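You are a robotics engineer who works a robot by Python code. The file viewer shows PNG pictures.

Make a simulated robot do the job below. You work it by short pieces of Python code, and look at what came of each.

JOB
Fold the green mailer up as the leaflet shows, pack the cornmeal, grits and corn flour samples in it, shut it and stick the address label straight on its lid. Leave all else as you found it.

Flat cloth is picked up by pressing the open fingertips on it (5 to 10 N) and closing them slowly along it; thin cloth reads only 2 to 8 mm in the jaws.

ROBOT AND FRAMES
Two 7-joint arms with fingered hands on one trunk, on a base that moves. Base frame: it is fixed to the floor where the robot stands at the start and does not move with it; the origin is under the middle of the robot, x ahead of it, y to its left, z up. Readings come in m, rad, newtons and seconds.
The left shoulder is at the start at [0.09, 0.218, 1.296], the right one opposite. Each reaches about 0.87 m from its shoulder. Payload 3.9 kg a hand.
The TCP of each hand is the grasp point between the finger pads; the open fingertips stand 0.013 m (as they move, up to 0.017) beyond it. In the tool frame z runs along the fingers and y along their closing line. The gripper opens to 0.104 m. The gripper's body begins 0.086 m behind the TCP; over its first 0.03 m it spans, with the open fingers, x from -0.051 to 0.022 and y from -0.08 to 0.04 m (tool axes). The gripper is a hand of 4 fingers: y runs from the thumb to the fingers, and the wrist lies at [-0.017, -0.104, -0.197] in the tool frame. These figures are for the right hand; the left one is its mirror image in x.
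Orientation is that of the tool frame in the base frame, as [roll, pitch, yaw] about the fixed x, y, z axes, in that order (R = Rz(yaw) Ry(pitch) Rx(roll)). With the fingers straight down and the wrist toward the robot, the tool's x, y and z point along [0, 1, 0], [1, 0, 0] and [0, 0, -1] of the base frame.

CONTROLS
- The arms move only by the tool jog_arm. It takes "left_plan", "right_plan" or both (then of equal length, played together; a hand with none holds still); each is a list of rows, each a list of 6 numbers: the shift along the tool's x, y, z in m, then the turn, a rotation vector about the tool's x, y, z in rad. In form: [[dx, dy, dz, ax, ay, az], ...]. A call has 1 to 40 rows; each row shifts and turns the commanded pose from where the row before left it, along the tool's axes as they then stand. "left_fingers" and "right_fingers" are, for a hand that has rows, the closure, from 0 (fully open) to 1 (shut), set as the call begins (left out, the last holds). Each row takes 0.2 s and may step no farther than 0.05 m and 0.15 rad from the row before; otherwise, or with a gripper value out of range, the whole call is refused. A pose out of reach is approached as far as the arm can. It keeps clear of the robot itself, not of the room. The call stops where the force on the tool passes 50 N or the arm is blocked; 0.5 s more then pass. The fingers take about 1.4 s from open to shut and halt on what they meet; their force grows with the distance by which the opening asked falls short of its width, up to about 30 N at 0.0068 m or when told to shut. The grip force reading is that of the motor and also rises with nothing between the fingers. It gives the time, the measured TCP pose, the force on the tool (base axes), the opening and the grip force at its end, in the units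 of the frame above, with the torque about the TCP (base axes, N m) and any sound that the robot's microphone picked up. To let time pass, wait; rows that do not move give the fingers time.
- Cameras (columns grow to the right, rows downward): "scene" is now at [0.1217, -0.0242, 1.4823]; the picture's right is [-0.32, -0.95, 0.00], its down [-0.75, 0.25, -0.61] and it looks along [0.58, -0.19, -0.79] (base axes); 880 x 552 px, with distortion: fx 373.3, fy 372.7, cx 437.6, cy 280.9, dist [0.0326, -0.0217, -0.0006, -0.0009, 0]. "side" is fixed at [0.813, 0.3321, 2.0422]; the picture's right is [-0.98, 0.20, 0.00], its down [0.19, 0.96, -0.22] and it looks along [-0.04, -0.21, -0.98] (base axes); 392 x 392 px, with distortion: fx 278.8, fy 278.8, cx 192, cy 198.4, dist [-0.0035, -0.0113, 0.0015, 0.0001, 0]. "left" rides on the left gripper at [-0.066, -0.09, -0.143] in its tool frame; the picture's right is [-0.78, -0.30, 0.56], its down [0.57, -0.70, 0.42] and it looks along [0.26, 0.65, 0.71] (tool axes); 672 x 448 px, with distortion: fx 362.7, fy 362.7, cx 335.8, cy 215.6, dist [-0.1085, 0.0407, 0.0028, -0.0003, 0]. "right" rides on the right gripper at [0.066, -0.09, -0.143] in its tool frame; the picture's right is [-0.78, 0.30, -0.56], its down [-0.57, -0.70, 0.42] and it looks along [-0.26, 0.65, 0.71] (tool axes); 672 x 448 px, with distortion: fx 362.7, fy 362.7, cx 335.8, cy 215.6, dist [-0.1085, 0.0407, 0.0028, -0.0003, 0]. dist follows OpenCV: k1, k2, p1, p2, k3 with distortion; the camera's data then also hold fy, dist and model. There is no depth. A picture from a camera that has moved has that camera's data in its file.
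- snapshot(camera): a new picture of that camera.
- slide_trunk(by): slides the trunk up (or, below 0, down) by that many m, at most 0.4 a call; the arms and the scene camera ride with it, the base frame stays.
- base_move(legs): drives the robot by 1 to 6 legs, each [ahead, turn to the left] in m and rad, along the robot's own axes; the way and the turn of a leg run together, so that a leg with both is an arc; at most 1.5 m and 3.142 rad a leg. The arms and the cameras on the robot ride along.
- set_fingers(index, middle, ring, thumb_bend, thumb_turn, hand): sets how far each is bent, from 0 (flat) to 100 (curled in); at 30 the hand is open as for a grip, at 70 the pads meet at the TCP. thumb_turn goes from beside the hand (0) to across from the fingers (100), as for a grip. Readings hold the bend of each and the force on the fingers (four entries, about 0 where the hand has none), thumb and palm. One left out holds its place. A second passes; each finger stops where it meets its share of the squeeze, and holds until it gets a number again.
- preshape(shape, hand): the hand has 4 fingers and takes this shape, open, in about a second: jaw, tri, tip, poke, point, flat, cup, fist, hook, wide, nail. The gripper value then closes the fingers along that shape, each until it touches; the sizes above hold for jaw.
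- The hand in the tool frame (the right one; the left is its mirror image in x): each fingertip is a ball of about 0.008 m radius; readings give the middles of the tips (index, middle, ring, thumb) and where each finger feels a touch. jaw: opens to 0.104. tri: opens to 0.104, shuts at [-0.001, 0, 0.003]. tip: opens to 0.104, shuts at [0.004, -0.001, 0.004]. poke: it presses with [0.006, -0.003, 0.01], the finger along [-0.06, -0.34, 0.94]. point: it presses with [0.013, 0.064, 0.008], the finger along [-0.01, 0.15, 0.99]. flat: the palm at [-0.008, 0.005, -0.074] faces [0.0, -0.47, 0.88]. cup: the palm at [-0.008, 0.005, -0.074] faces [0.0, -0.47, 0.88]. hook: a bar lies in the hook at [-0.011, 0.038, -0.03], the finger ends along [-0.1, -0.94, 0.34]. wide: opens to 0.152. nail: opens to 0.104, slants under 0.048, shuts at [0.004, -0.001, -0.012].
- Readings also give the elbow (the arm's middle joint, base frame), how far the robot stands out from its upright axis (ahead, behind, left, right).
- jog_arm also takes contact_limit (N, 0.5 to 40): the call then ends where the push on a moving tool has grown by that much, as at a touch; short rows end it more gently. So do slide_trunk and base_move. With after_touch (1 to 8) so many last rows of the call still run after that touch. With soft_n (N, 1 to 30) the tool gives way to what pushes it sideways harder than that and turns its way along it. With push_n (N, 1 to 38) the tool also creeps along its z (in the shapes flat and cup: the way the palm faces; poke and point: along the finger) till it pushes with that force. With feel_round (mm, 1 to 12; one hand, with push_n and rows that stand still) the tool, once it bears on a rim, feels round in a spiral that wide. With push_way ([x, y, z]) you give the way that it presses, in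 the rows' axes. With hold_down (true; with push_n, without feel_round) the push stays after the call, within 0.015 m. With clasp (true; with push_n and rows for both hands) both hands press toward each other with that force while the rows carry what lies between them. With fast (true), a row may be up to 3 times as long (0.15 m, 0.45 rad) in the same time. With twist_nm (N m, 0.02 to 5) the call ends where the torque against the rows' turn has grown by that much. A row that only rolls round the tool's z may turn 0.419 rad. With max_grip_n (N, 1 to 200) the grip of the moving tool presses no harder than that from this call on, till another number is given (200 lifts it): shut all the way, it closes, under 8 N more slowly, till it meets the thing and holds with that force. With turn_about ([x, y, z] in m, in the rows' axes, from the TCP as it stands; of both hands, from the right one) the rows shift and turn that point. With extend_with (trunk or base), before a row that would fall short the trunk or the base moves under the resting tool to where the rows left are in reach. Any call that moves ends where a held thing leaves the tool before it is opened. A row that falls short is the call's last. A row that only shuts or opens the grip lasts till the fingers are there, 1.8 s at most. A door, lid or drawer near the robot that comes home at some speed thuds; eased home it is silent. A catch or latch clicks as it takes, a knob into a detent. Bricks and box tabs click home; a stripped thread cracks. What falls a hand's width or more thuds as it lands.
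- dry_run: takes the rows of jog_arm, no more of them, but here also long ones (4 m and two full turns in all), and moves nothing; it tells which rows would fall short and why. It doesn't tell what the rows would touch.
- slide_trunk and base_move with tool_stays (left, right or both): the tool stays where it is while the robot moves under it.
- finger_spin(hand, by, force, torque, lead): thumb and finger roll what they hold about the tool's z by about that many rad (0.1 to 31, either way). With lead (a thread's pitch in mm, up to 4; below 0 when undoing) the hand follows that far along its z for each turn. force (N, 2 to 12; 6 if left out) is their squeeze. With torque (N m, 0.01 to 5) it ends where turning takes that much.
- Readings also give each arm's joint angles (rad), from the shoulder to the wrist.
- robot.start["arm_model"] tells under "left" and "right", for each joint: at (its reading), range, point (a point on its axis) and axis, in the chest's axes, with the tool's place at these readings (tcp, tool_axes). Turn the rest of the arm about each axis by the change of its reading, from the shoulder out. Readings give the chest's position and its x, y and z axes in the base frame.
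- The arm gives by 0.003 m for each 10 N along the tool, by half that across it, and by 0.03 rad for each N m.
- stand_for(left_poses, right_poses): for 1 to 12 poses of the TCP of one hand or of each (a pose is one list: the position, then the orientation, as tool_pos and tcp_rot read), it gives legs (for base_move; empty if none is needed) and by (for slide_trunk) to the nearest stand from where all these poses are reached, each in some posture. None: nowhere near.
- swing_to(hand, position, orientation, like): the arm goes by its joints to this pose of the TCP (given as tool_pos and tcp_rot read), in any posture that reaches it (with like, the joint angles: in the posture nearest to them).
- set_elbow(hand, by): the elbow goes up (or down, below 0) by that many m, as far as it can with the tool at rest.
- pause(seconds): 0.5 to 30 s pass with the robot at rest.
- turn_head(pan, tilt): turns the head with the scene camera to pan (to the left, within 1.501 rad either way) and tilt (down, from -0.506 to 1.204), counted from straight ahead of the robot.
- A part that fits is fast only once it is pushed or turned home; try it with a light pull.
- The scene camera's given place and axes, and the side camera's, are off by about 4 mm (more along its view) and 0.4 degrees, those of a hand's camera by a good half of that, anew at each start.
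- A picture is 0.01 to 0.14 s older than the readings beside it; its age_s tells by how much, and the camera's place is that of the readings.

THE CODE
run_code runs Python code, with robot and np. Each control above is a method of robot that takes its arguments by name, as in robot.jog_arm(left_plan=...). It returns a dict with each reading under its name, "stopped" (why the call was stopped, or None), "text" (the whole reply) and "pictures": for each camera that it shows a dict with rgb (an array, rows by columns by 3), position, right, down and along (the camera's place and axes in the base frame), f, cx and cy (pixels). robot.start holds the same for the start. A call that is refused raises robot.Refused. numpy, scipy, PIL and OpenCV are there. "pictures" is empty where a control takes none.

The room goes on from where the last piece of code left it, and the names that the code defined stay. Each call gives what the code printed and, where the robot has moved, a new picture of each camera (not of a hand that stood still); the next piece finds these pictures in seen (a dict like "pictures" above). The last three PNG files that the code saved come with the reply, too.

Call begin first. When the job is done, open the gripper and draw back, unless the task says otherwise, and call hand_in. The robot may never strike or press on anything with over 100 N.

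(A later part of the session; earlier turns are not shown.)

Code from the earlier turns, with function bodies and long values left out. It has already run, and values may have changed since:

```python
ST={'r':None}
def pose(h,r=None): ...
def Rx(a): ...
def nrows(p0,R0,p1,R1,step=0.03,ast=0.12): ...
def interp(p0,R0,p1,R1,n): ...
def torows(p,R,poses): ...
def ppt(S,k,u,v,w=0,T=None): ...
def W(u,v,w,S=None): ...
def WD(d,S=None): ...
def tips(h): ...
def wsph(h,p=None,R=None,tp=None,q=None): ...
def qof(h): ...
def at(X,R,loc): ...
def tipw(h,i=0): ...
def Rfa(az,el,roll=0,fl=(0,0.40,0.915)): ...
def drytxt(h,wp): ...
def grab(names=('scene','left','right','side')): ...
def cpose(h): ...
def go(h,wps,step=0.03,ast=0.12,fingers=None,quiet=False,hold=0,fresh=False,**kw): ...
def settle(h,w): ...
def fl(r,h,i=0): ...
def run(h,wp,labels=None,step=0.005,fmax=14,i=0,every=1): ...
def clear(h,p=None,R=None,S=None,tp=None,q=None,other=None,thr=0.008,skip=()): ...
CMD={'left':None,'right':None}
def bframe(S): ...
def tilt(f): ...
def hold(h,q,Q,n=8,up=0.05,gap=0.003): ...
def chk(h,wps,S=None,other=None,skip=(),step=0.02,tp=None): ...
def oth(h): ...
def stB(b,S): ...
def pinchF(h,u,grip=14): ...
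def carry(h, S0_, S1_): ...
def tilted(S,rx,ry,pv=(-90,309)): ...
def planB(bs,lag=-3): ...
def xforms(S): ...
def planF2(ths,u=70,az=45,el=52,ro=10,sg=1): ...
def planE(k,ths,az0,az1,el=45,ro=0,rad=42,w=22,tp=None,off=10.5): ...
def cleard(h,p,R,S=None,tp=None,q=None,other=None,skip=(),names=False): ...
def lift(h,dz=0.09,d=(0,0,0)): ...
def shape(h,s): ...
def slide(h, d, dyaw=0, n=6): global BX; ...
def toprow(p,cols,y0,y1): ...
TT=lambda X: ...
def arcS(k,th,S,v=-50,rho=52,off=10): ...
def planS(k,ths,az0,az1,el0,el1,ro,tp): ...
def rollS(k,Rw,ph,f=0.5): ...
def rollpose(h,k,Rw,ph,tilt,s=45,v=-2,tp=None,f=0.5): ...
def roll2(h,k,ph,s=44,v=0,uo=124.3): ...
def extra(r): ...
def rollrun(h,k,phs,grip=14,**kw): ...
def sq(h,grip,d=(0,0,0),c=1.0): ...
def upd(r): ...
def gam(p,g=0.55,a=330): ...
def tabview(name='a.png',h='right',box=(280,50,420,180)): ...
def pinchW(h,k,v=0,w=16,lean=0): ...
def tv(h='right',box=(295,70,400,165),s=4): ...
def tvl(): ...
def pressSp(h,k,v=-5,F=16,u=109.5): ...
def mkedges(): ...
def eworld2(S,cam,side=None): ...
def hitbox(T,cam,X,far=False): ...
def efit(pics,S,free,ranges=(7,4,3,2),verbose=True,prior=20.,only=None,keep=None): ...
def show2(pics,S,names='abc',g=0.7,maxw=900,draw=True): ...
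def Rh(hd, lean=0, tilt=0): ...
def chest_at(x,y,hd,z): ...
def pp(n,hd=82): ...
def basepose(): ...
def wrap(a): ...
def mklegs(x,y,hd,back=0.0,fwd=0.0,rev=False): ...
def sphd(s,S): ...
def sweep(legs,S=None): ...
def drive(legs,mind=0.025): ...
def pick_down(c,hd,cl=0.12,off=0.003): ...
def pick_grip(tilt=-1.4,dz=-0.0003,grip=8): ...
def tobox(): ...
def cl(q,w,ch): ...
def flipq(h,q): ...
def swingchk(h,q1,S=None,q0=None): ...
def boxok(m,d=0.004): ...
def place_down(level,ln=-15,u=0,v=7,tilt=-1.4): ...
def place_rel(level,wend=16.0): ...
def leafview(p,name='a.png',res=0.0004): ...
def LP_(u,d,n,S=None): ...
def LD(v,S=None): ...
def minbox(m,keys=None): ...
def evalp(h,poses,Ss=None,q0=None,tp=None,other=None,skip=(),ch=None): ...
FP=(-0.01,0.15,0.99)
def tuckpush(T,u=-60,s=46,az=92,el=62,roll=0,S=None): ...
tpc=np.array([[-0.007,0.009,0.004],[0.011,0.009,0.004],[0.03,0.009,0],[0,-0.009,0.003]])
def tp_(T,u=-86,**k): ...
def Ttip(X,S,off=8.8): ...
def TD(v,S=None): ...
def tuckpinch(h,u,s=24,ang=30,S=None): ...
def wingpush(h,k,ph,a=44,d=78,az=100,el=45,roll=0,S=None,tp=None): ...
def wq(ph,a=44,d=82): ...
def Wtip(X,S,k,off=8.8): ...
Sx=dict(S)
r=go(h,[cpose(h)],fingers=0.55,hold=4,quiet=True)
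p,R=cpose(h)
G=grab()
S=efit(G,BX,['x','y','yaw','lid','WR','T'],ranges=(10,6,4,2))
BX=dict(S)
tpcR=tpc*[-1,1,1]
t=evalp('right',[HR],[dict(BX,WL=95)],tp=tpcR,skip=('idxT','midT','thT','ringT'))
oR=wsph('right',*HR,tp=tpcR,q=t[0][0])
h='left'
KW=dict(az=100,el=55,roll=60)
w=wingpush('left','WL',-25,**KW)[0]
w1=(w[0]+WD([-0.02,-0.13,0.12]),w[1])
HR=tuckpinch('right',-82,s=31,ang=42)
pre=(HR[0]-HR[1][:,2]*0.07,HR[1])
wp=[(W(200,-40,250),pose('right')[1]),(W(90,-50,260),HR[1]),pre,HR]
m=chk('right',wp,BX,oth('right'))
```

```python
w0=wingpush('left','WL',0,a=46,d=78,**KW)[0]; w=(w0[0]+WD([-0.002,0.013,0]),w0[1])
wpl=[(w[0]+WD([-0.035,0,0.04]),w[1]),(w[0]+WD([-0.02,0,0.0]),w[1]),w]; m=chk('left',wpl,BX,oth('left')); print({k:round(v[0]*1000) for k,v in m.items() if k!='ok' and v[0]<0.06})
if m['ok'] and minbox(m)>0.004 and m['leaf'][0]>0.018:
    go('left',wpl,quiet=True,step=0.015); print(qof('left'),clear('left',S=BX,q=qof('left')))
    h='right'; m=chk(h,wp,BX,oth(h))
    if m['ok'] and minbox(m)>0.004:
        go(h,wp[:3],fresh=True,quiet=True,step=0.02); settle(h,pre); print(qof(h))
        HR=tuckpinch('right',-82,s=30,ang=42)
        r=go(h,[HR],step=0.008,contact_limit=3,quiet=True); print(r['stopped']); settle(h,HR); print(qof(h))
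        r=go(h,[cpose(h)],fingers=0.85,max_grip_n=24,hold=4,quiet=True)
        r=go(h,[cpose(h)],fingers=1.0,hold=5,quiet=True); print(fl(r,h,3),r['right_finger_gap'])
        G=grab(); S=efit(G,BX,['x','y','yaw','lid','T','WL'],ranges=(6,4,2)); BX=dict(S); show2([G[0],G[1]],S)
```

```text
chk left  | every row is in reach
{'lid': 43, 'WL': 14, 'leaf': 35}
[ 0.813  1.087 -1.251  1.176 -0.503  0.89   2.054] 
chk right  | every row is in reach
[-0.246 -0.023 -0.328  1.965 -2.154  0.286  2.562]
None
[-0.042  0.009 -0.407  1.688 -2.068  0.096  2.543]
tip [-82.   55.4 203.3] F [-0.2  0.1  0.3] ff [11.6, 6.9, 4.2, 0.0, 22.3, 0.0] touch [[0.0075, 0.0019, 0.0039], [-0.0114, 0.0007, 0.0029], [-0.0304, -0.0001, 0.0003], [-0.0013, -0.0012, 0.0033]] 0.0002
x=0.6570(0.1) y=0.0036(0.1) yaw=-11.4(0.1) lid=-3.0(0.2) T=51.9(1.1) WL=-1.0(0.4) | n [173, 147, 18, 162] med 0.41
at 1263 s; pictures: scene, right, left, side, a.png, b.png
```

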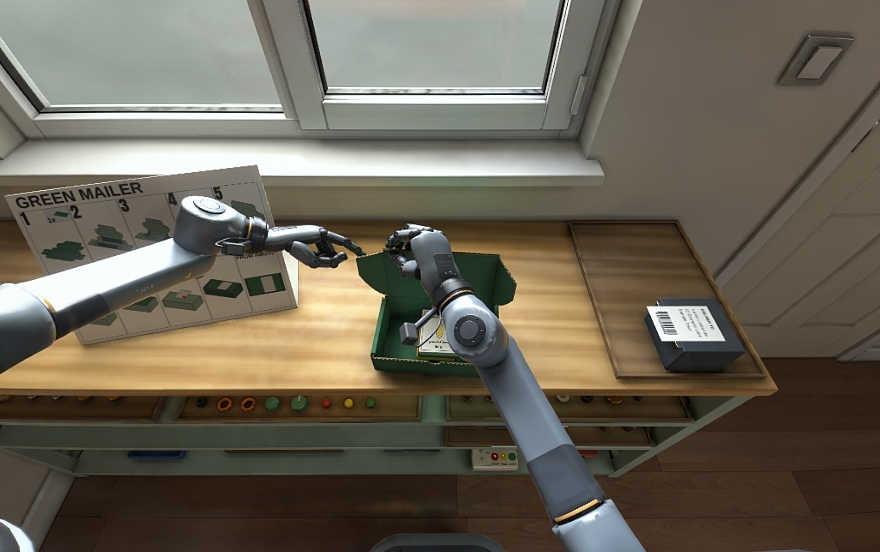

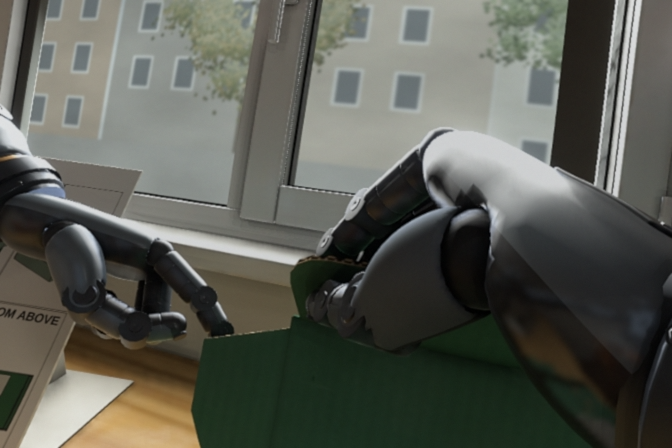

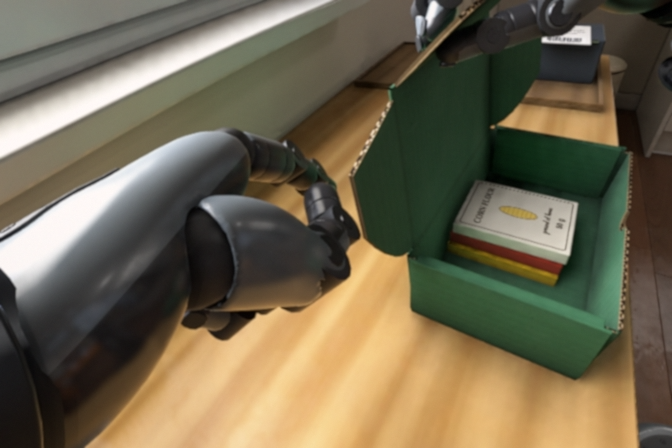

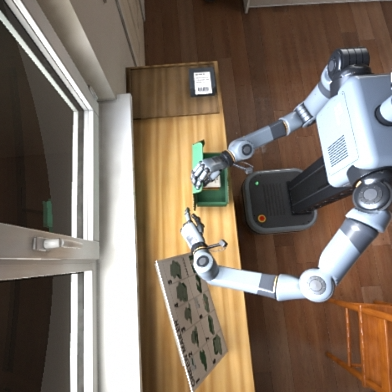

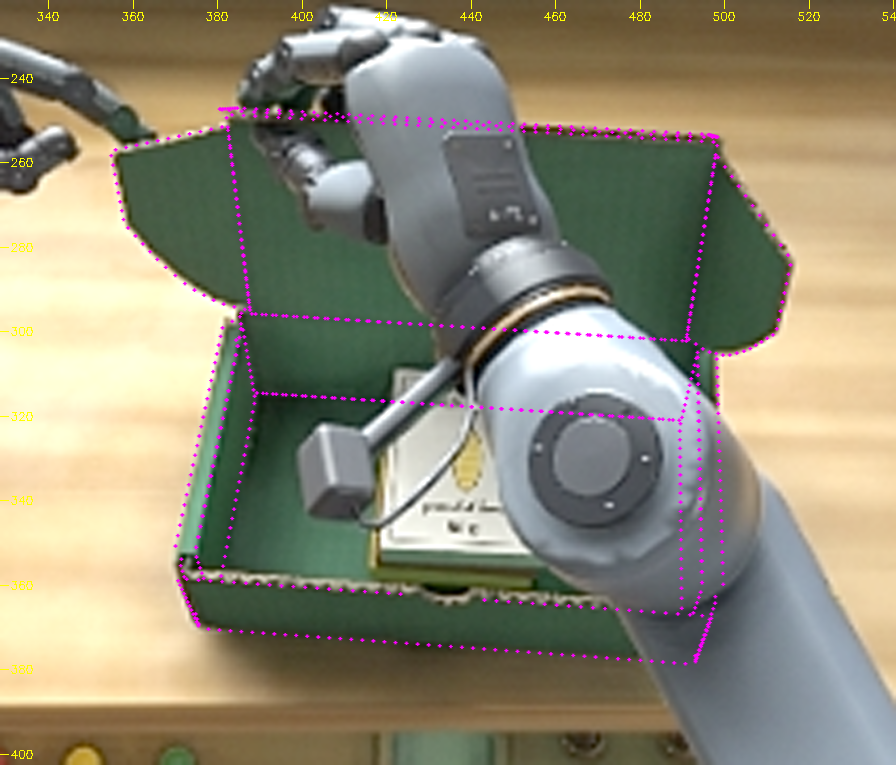

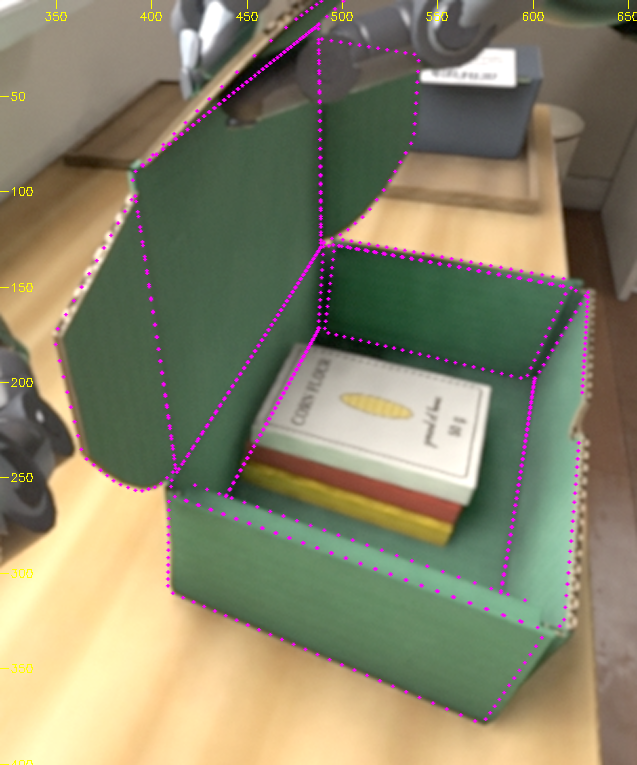

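```python
h='left'; Sx=dict(BX)
def wq(ph,a=44,d=80): return wingpush('left','WL',ph,a=a,d=d,S=Sx,**KW)[0]
phs=[0,10,20,30,40,50,60]
ok=run(h,[wq(p_) for p_ in phs],phs,fmax=8); print(fl(ST['r'],'right',3).split('touch')[0],clear(h,S=None,q=qof(h)))
G=grab(); S=efit(G,dict(BX,WL=46,yaw=BX['yaw']+2.5,x=BX['x']-0.004,y=BX['y']-0.004,lid=-5),['x','y','yaw','lid','WL'],ranges=(9,6,4,2)); show2([G[0],G[1]],S); print(Wtip(tipw(h,0),S,'WL'))
```

```text
0  tip [-151.3   89.1  142.6] F [-0.4  0.1 -0.7] ff [0.0, 0.0, 0.1, 0.0, 0.0, 0.0] touch None
10  tip [-153.    81.8  143.4] F [-1.   0.6  0.4] ff [0.8, 0.0, 0.1, 0.0, 0.1, 0.1] touch [[-0.0176, 0.0579, -0.0002], None, None, None]
20  tip [-152.    74.8  144.5] F [ 0.2  0.9 -1.1] ff [1.4, 0.1, 0.0, 0.0, 0.0, 0.0] touch [[-0.0181, 0.0584, 0.0008], None, None, None]
30  tip [-151.5   66.8  144.4] F [-0.3  2.  -0.7] ff [1.7, 0.0, 0.1, 0.0, 0.0, 0.1] touch [[-0.018, 0.0595, 0.0007], None, None, None]
40  tip [-147.6   59.8  145.3] F [-1.4  1.4 -1.7] ff [2.2, 0.0, 0.0, 0.0, 0.0, 0.0] touch [[-0.0178, 0.0598, 0.0019], None, None, None]
50  tip [-141.8   54.2  146.3] F [-1.7  1.7 -1.4] ff [2.7, 0.0, 0.1, 0.1, 0.0, 0.0] touch [[-0.0186, 0.0626, 0.0023], None, None, None]
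60  tip [-138.5   47.7  147.1] F [-1.7  1.2 -0.3] ff [2.7, 0.0, 0.1, 0.1, 0.0, 0.1] touch [[-0.0181, 0.0658, 0.004], None, None, None]
tip [-80.1  56.8 202.2] F [ 2.  -1.8  0.8] ff [12.5, 6.2, 4.0, 0.0, 23.9, 0.0]  
x=0.6494(0.2) y=-0.0009(0.1) yaw=-8.1(0.1) lid=-6.6(0.1) WL=41.8(1.0) | n [149, 126, 13, 145] med 0.36
(43.9, 42.3, 81.0)
at 1270 s; pictures: scene, left, side, a.png, b.png
```

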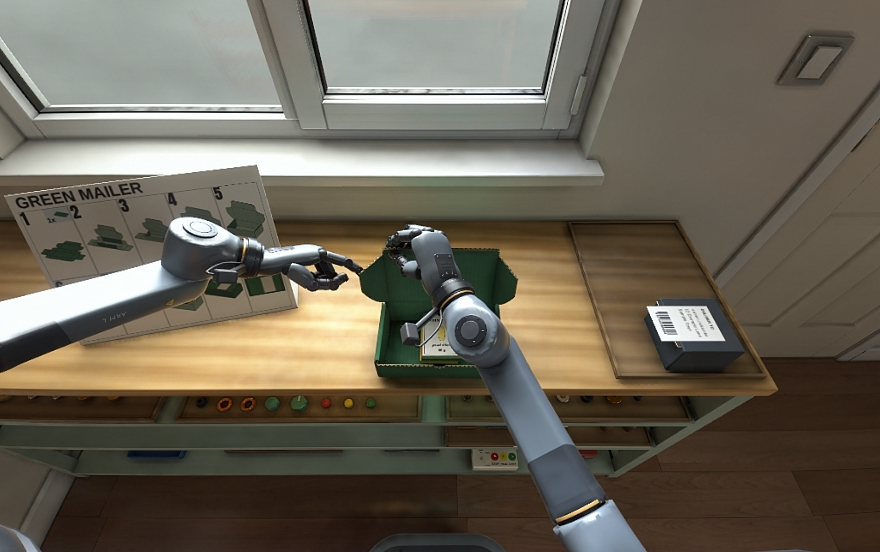

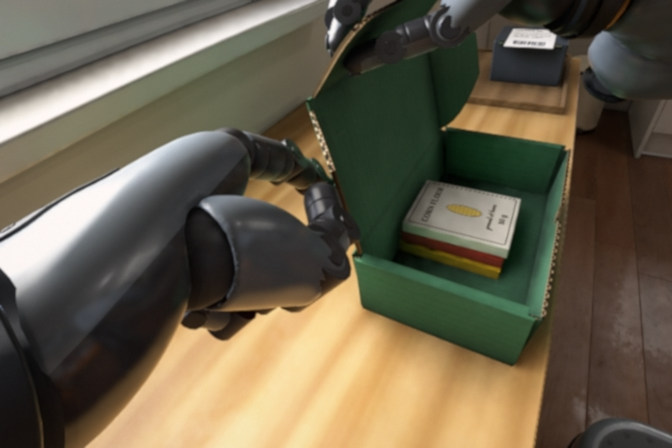

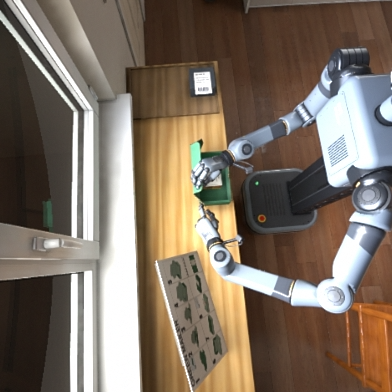

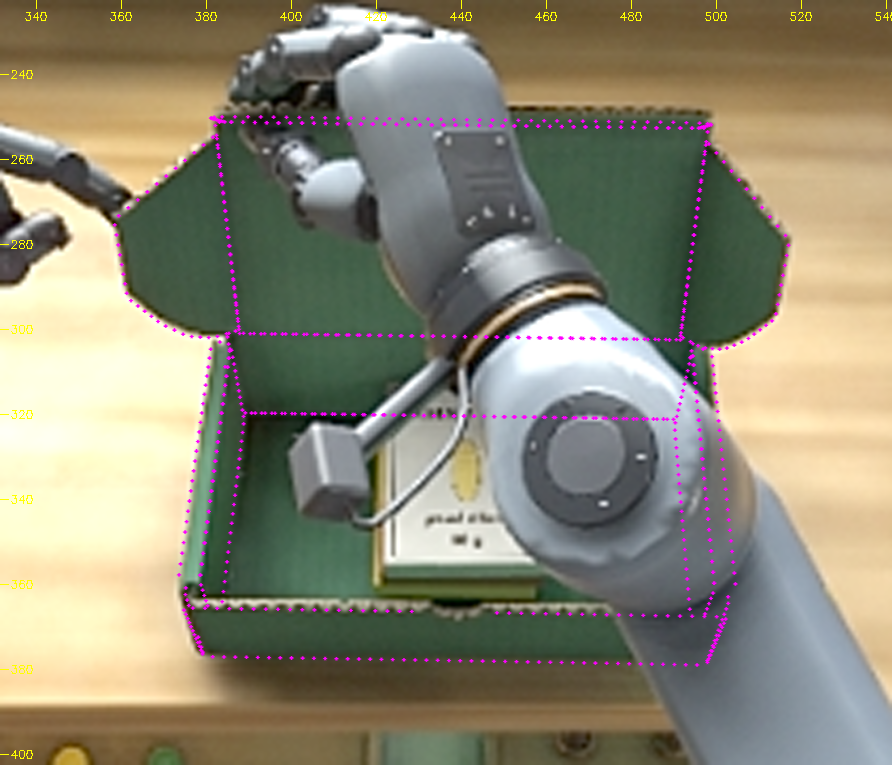

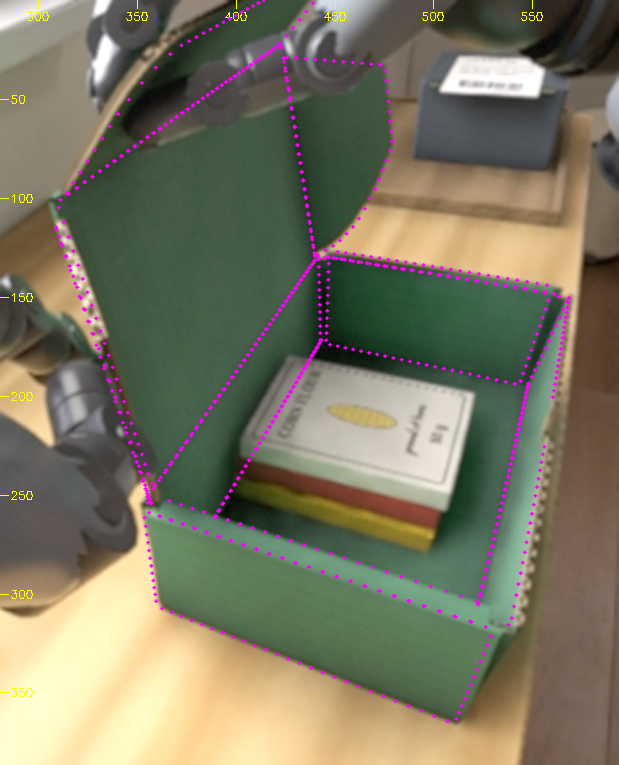

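```python
Sx=dict(S)
for ph in [55,63,71,78,84,89,94,98]:
    r=go(h,[wq(ph,a=43)],step=0.004,quiet=True,hold=2); a=Wtip(tipw(h,0),Sx,'WL'); print(ph,a,fl(r,h,0).split('touch')[0])
    if a[0]>88: break
G=grab(); S=efit(G,dict(Sx,WL=86),['x','y','yaw','lid','WL','T'],ranges=(10,6,4,2)); show2([G[0],G[1]],S); print(Wtip(tipw(h,0),S,'WL'))
```

```text
55 (52.5, 41.3, 80.1) tip [-133.9   43.5  147. ] F [-1.3  2.7 -0.2] ff [2.6, 0.1, 0.0, 0.0, 0.1, 0.0] 
63 (57.3, 48.7, 80.4) tip [-135.1   34.7  149. ] F [-1.7  1.4 -0.2] ff [2.2, 0.1, 0.1, 0.0, 0.0, 0.1] 
71 (65.8, 44.3, 80.9) tip [-127.6   34.8  149.6] F [-2.6 -0.  -0.3] ff [2.2, 0.1, 0.0, 0.0, 0.0, 0.0] 
78 (73.5, 41.6, 82.9) tip [-121.8   35.1  151.6] F [-1.4  1.  -0.3] ff [1.9, 0.0, 0.0, 0.0, 0.1, 0.0] 
84 (80.3, 43.6, 82.4) tip [-117.4   31.2  151.9] F [-1.6  0.5  0.2] ff [1.5, 0.1, 0.1, 0.1, 0.1, 0.1] 
89 (83.2, 44.9, 80.8) tip [-115.4   28.9  150.7] F [-1.3  0.5  0.1] ff [1.6, 0.0, 0.0, 0.0, 0.0, 0.0] 
94 (92.2, 43.9, 81.2) tip [-108.6   28.8  151.2] F [-1.4 -0.6 -0.4] ff [1.7, 0.0, 0.1, 0.0, 0.0, 0.0] 
x=0.6484(0.2) y=0.0001(0.1) yaw=-9.1(0.1) lid=-6.4(0.3) WL=92.8(0.5) T=50.8(1.6) | n [137, 117, 19, 162] med 0.32
(92.2, 44.5, 81.1)
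at 1278 s; pictures: scene, left, side, a.png, b.png
```

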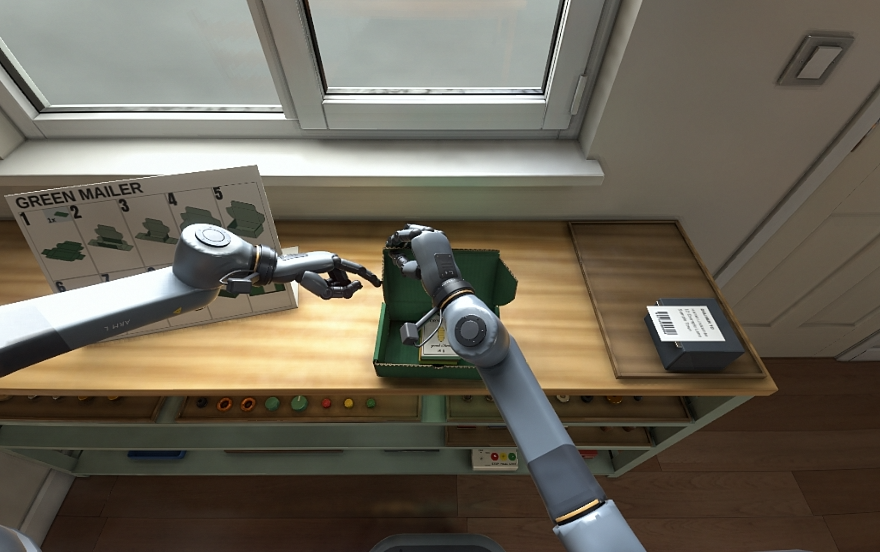

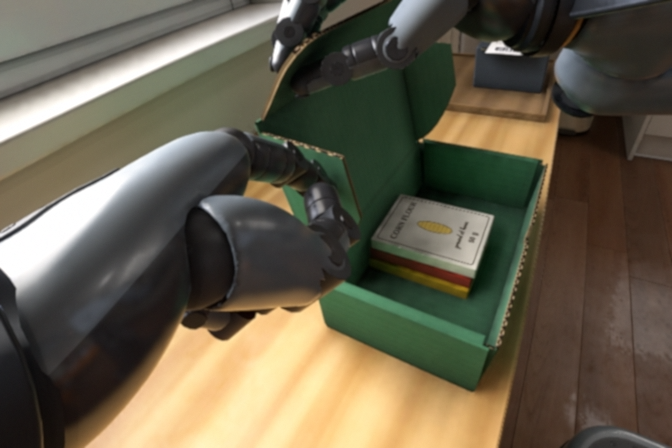

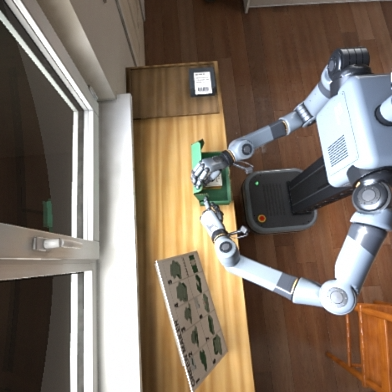

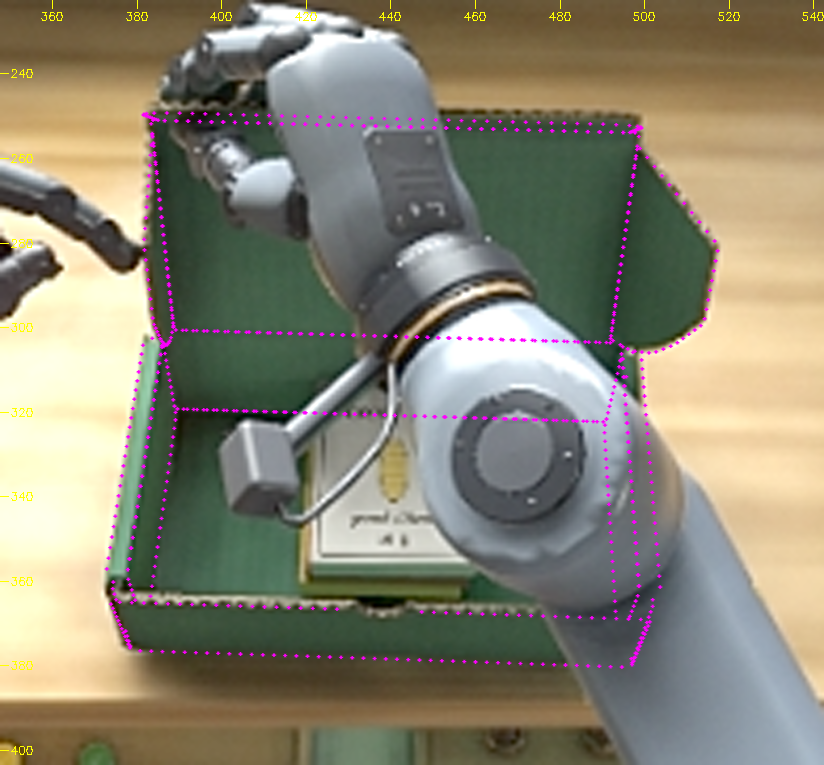

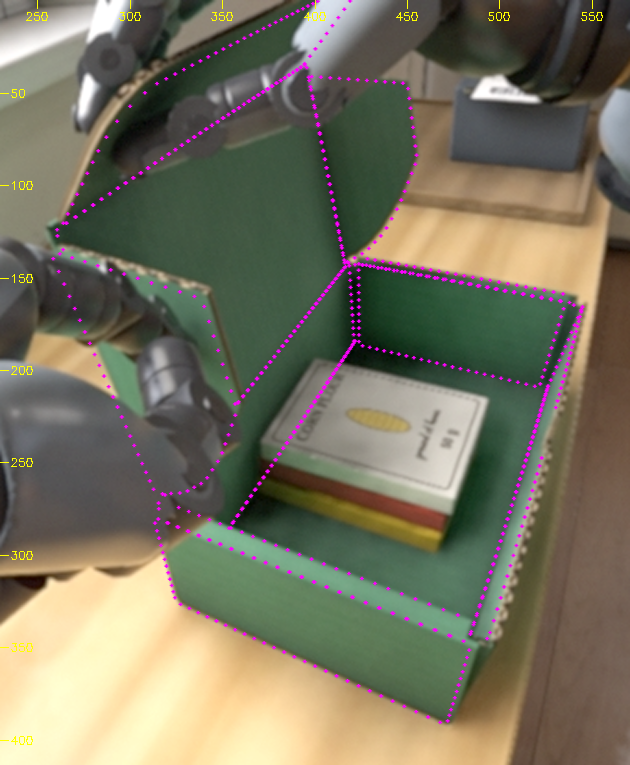

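```python
Sx=dict(S)
r=go(h,[wq(ph,a=43) for ph in (80,70,60,50,42)],step=0.004,quiet=True); print(fl(r,h,0))
p,R=cpose(h); wp=[(p+WD([-0.03,-0.04,0.05]),R)]
if chk(h,wp,None,oth(h))['leaf'][0]>0.02: go(h,wp,quiet=True)
h='right'; r=go(h,[cpose(h)],fingers=0.85,hold=4,quiet=True); r=go(h,[cpose(h)],fingers=0.55,hold=4,quiet=True)
BX=dict(Sx,WL=56,T=50,lid=-3)
p,R=cpose(h); wp=[(p-R[:,2]*0.075,R),(W(190,-40,240),Rh(75)@Rx(-35))]
m=chk(h,wp,BX,oth(h))
if m['ok']: go(h,wp,step=0.015,quiet=True)
G=grab(); S=efit(G,BX,['x','y','yaw','lid','WR','WL','T','B','F'],ranges=(10,6,4,2)); show2(G,S); BX=dict(S); print(qof('left'),qof('right'))
```

```text
tip [-140.9   51.5  149.2] F [ 0.6 -1.   0.7] ff [0.0, 0.0, 0.1, 0.0, 0.0, 0.0] touch None
chk left  | every row is in reach
chk right  | every row is in reach
x=0.6451(0.1) y=0.0070(0.1) yaw=-12.6(0.1) lid=-3.4(0.5) WR=51.8(0.5) WL=62.4(0.6) T=48.1(0.4) B=86.0(0.3) F=83.5(0.3) | n [258, 178, 145, 202] med 0.37
[ 0.646  1.473 -1.143  1.662 -0.463  0.796  2.082] [ 0.     0.799  0.005  1.735 -1.107  1.361  1.765]
at 1290 s; pictures: scene, right, left, side, a.png, b.png, c.png
```

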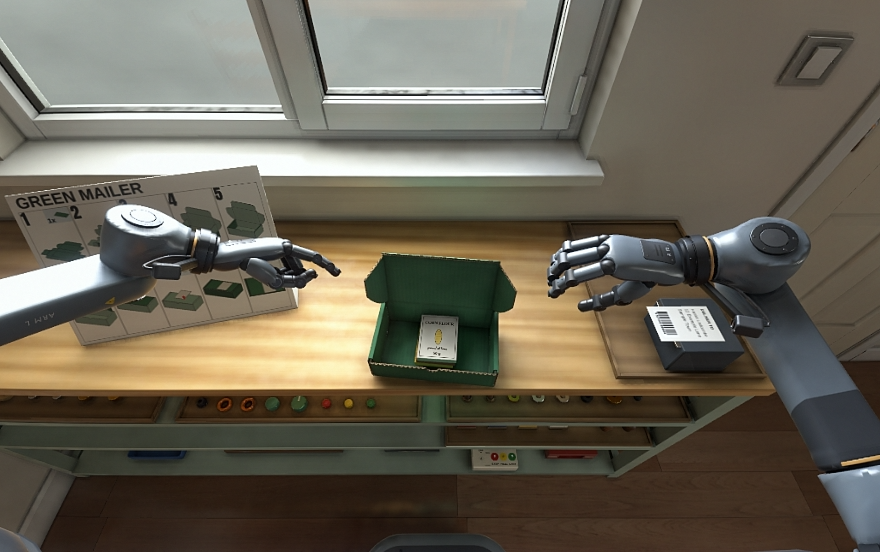

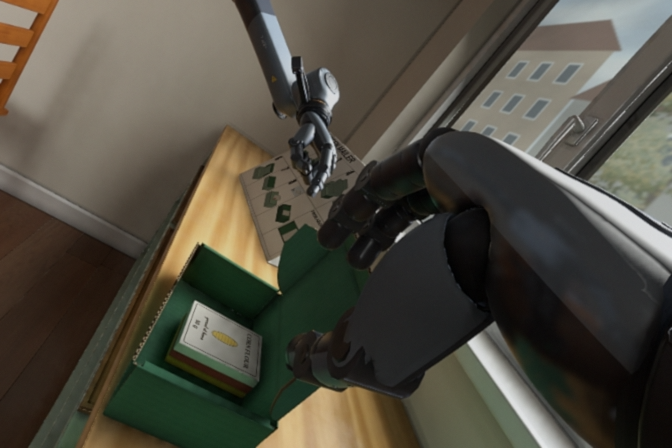

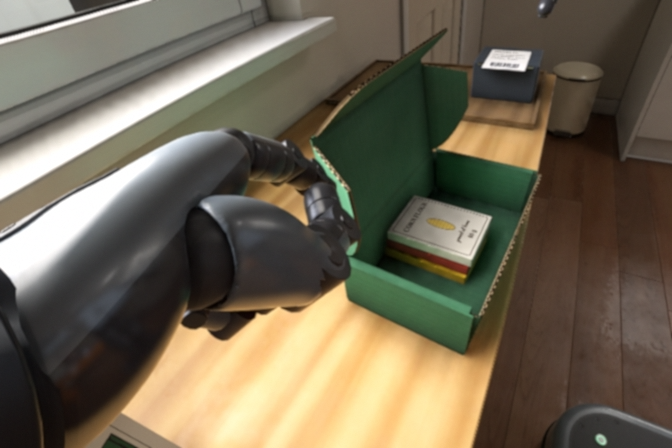

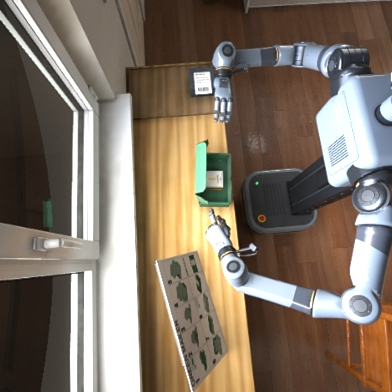

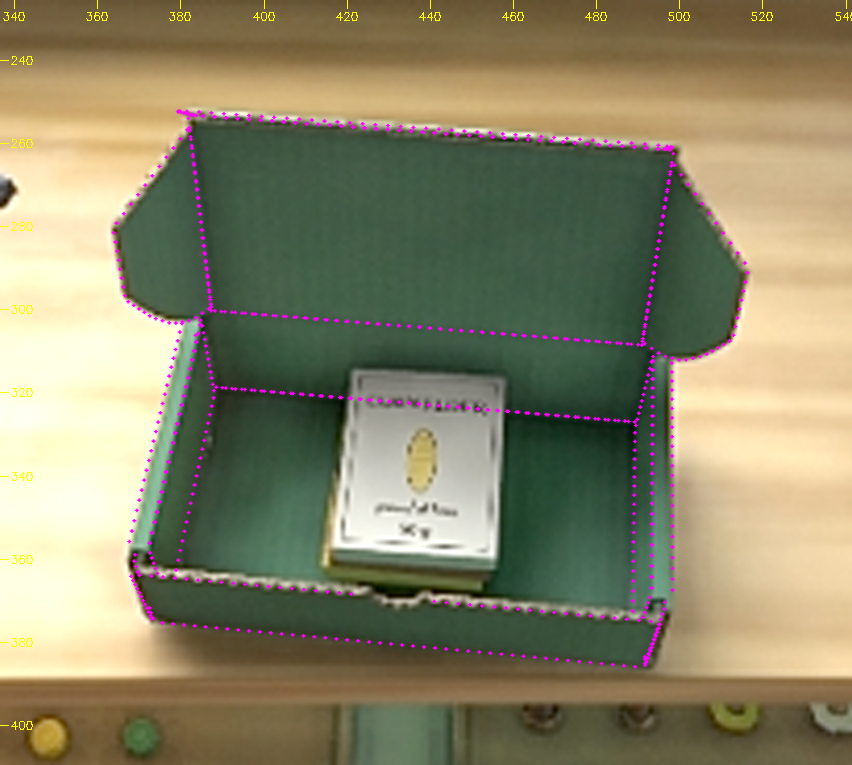

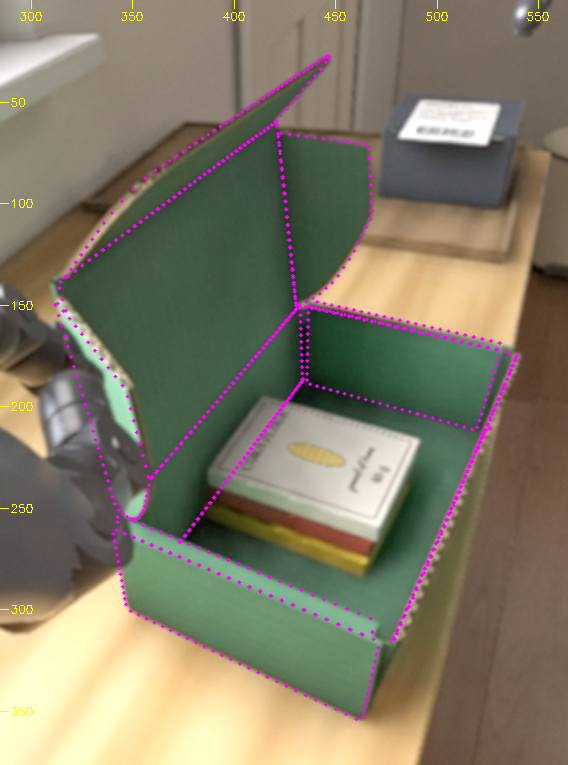

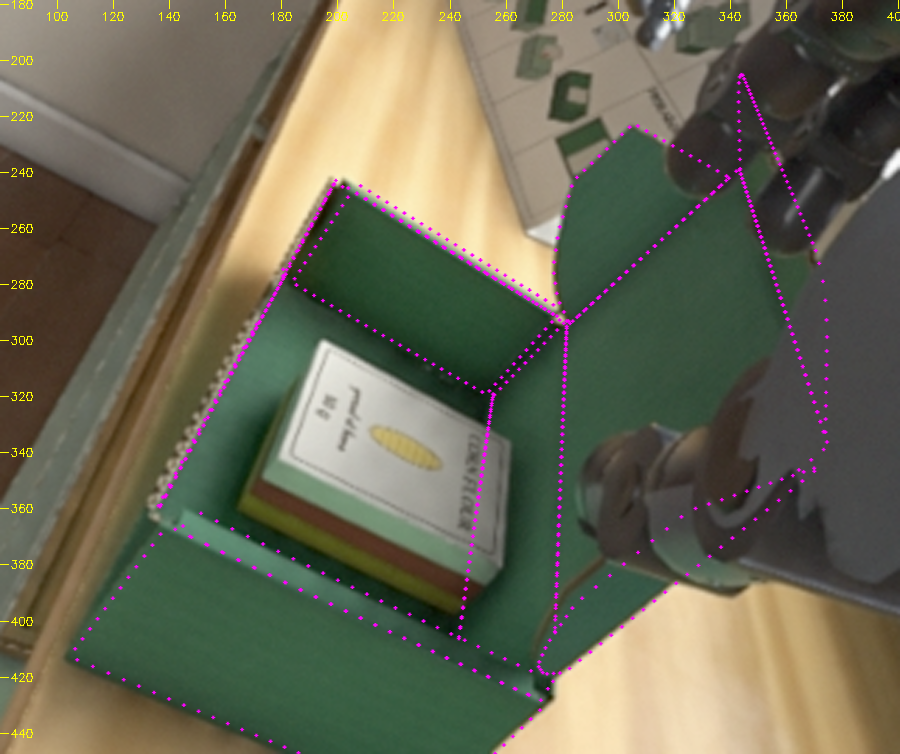

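```python
src='''
def go2(wl,wr,step=0.02,ast=0.1,fresh=False,hold=0,fl_=None,fr_=None,**kw):
    a={h:(pose(h) if fresh else cpose(h)) for h in ('left','right')}; cur=dict(a); P={'left':[],'right':[]}
    for l,r_ in zip(wl,wr):
        n=max(nrows(*cur['left'],*l,step,ast),nrows(*cur['right'],*r_,step,ast))
        for h,w in (('left',l),('right',r_)): P[h]+=interp(*cur[h],*w,n); cur[h]=w
    rows={h:torows(*a[h],P[h])+[[0]*6]*hold for h in P}
    if fl_ is not None: kw['left_fingers']=fl_
    if fr_ is not None: kw['right_fingers']=fr_
    for i in range(0,len(rows['left']),40):
        r=upd(robot.jog_arm(left_plan=rows['left'][i:i+40],right_plan=rows['right'][i:i+40],**kw))
        if r['stopped']: break
    bad=r['stopped'] or 'short' in r['text']
    if bad: print('go2:',r['stopped'],[l for l in r['text'].split('\\n') if 'short' in l])
    for h in P: CMD[h]=None if bad else cur[h]
    return r
def fing(h,X,az,el,roll=0,i=0):
    su=1 if h=='right' else -1
    return at(X,Rfa(su*az,el,su*roll,(FP[0]*su,FP[1],FP[2])),tips(h)[i])
'''
open('lib12.py','w').write(src); exec(src)
shape('right','point')
St=dict(BX,x=0.662,y=0.004,yaw=-7.5)
def fw(S,u,off=9.5): return ppt(S,'F',u,-64.5-32,-off)
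A={}
for h,u in (('left',-70),('right',70)):
    A[h]=[fing(h,fw(BX,u,45)+[0,0,0.10],55,45),fing(h,fw(BX,u,22),55,45),fing(h,fw(BX,u,10),55,45),fing(h,fw(dict(St,F=86),u,9),55,45)]
    m=chk(h,A[h][:3],BX,oth(h)); print({k:round(v[0]*1000) for k,v in m.items() if k!='ok' and v[0]<0.03}); A[h+'ok']=m['ok']
```

```text
chk left F/idxT:0 | every row is in reach
{'base': 24, 'F': 0, 'FL': 13, 'L': 14, 'Ls': 26, 'Li': 22, 'table': 14}
chk right F/idxT:0 | every row is in reach
{'base': 24, 'F': 0, 'FR': 13, 'R': 14, 'Rs': 26, 'Ri': 22, 'table': 20}
at 1293 s; pictures: scene, right, side
```

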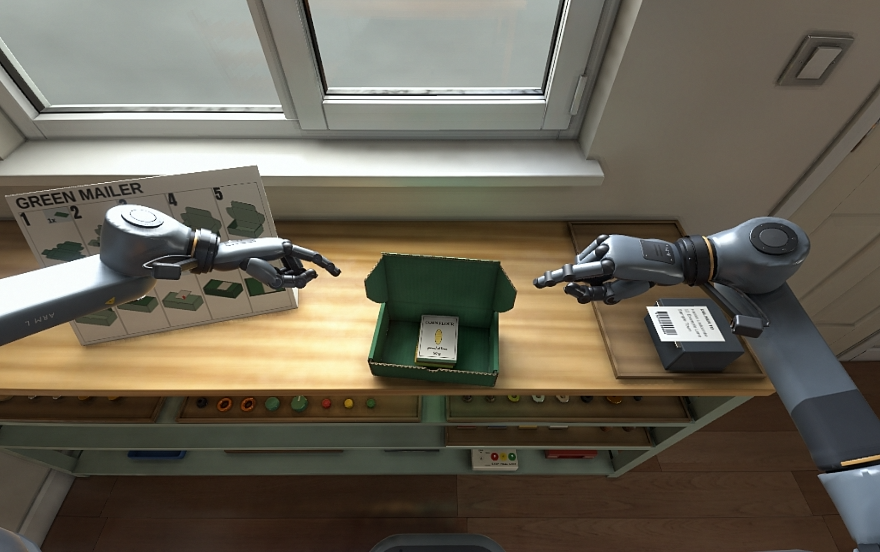

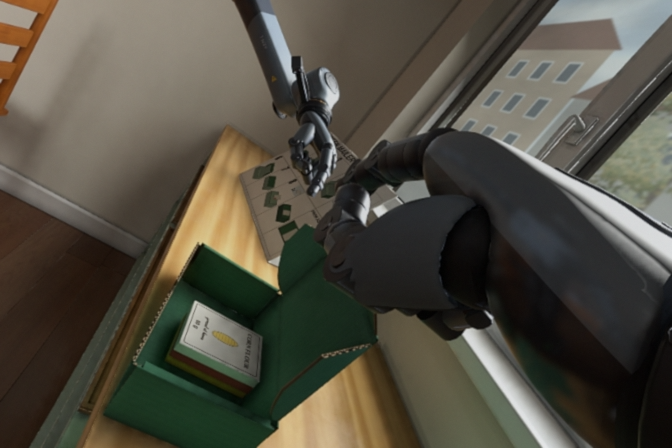

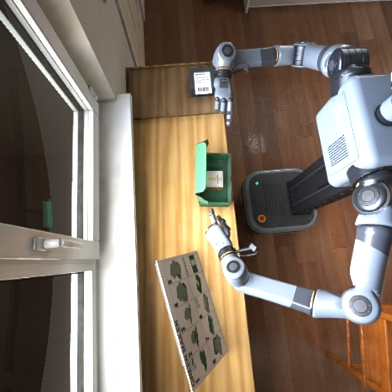

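```python
ok=True
for h in ('left','right'):
    m=chk(h,A[h],None,oth(h)); print(m['table']); ok&=m['ok'] and m['table'][0]>0.004
if ok:
    go2(A['left'][:2],A['right'][:2],fresh=True); print(qof('left'),qof('right'),clear('left',q=qof('left')),clear('right',q=qof('right')))
    r=go2(A['left'][2:],A['right'][2:],step=0.003,contact_limit=8,hold=2); print(fl(r,'left'),fl(r,'right'))
    back={h:[(A[h][-1][0]+WD([0,-0.015,0]),A[h][-1][1]),(A[h][-1][0]+WD([0.09*(1 if h=='right' else -1),-0.03,0.14]),A[h][-1][1])] for h in ('left','right')}
    go2(back['left'],back['right'],step=0.015)
    G=grab(); S=efit(G,dict(St,F=85),['x','y','yaw','lid','WR','WL','T','B','F'],ranges=(10,6,4,2)); show2(G[:1],S); BX=dict(S)
```

```text
chk left  | every row is in reach
(np.float64(0.01316165271880511), np.str_('th2'))
chk right  | every row is in reach
(np.float64(0.016678240013637664), np.str_('mid2'))
[-0.162  0.913 -0.782  1.66  -0.339  0.532  0.74 ] [-0.546  0.255 -0.194  1.667 -1.328  0.764  1.196]  
tip [-62.7 -65.3  27.2] F [ 0.3  0.1 -0. ] ff [0.0, 0.0, 0.1, 0.0, 0.0, 0.0] touch None tip [ 74.7 -53.4  28.4] F [ 0.2 -0.4 -0.3] ff [0.2, 0.0, 0.0, 0.0, 0.0, 0.1] touch None
x=0.6621(0.2) y=0.0024(0.1) yaw=-7.8(0.1) lid=-4.8(1.1) WR=52.8(0.7) WL=61.2(0.7) T=51.4(0.4) B=86.1(0.7) F=83.5(0.3) | n [260, 219, 218, 206] med 0.53
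at 1303 s; pictures: scene, right, left, side, a.png
```

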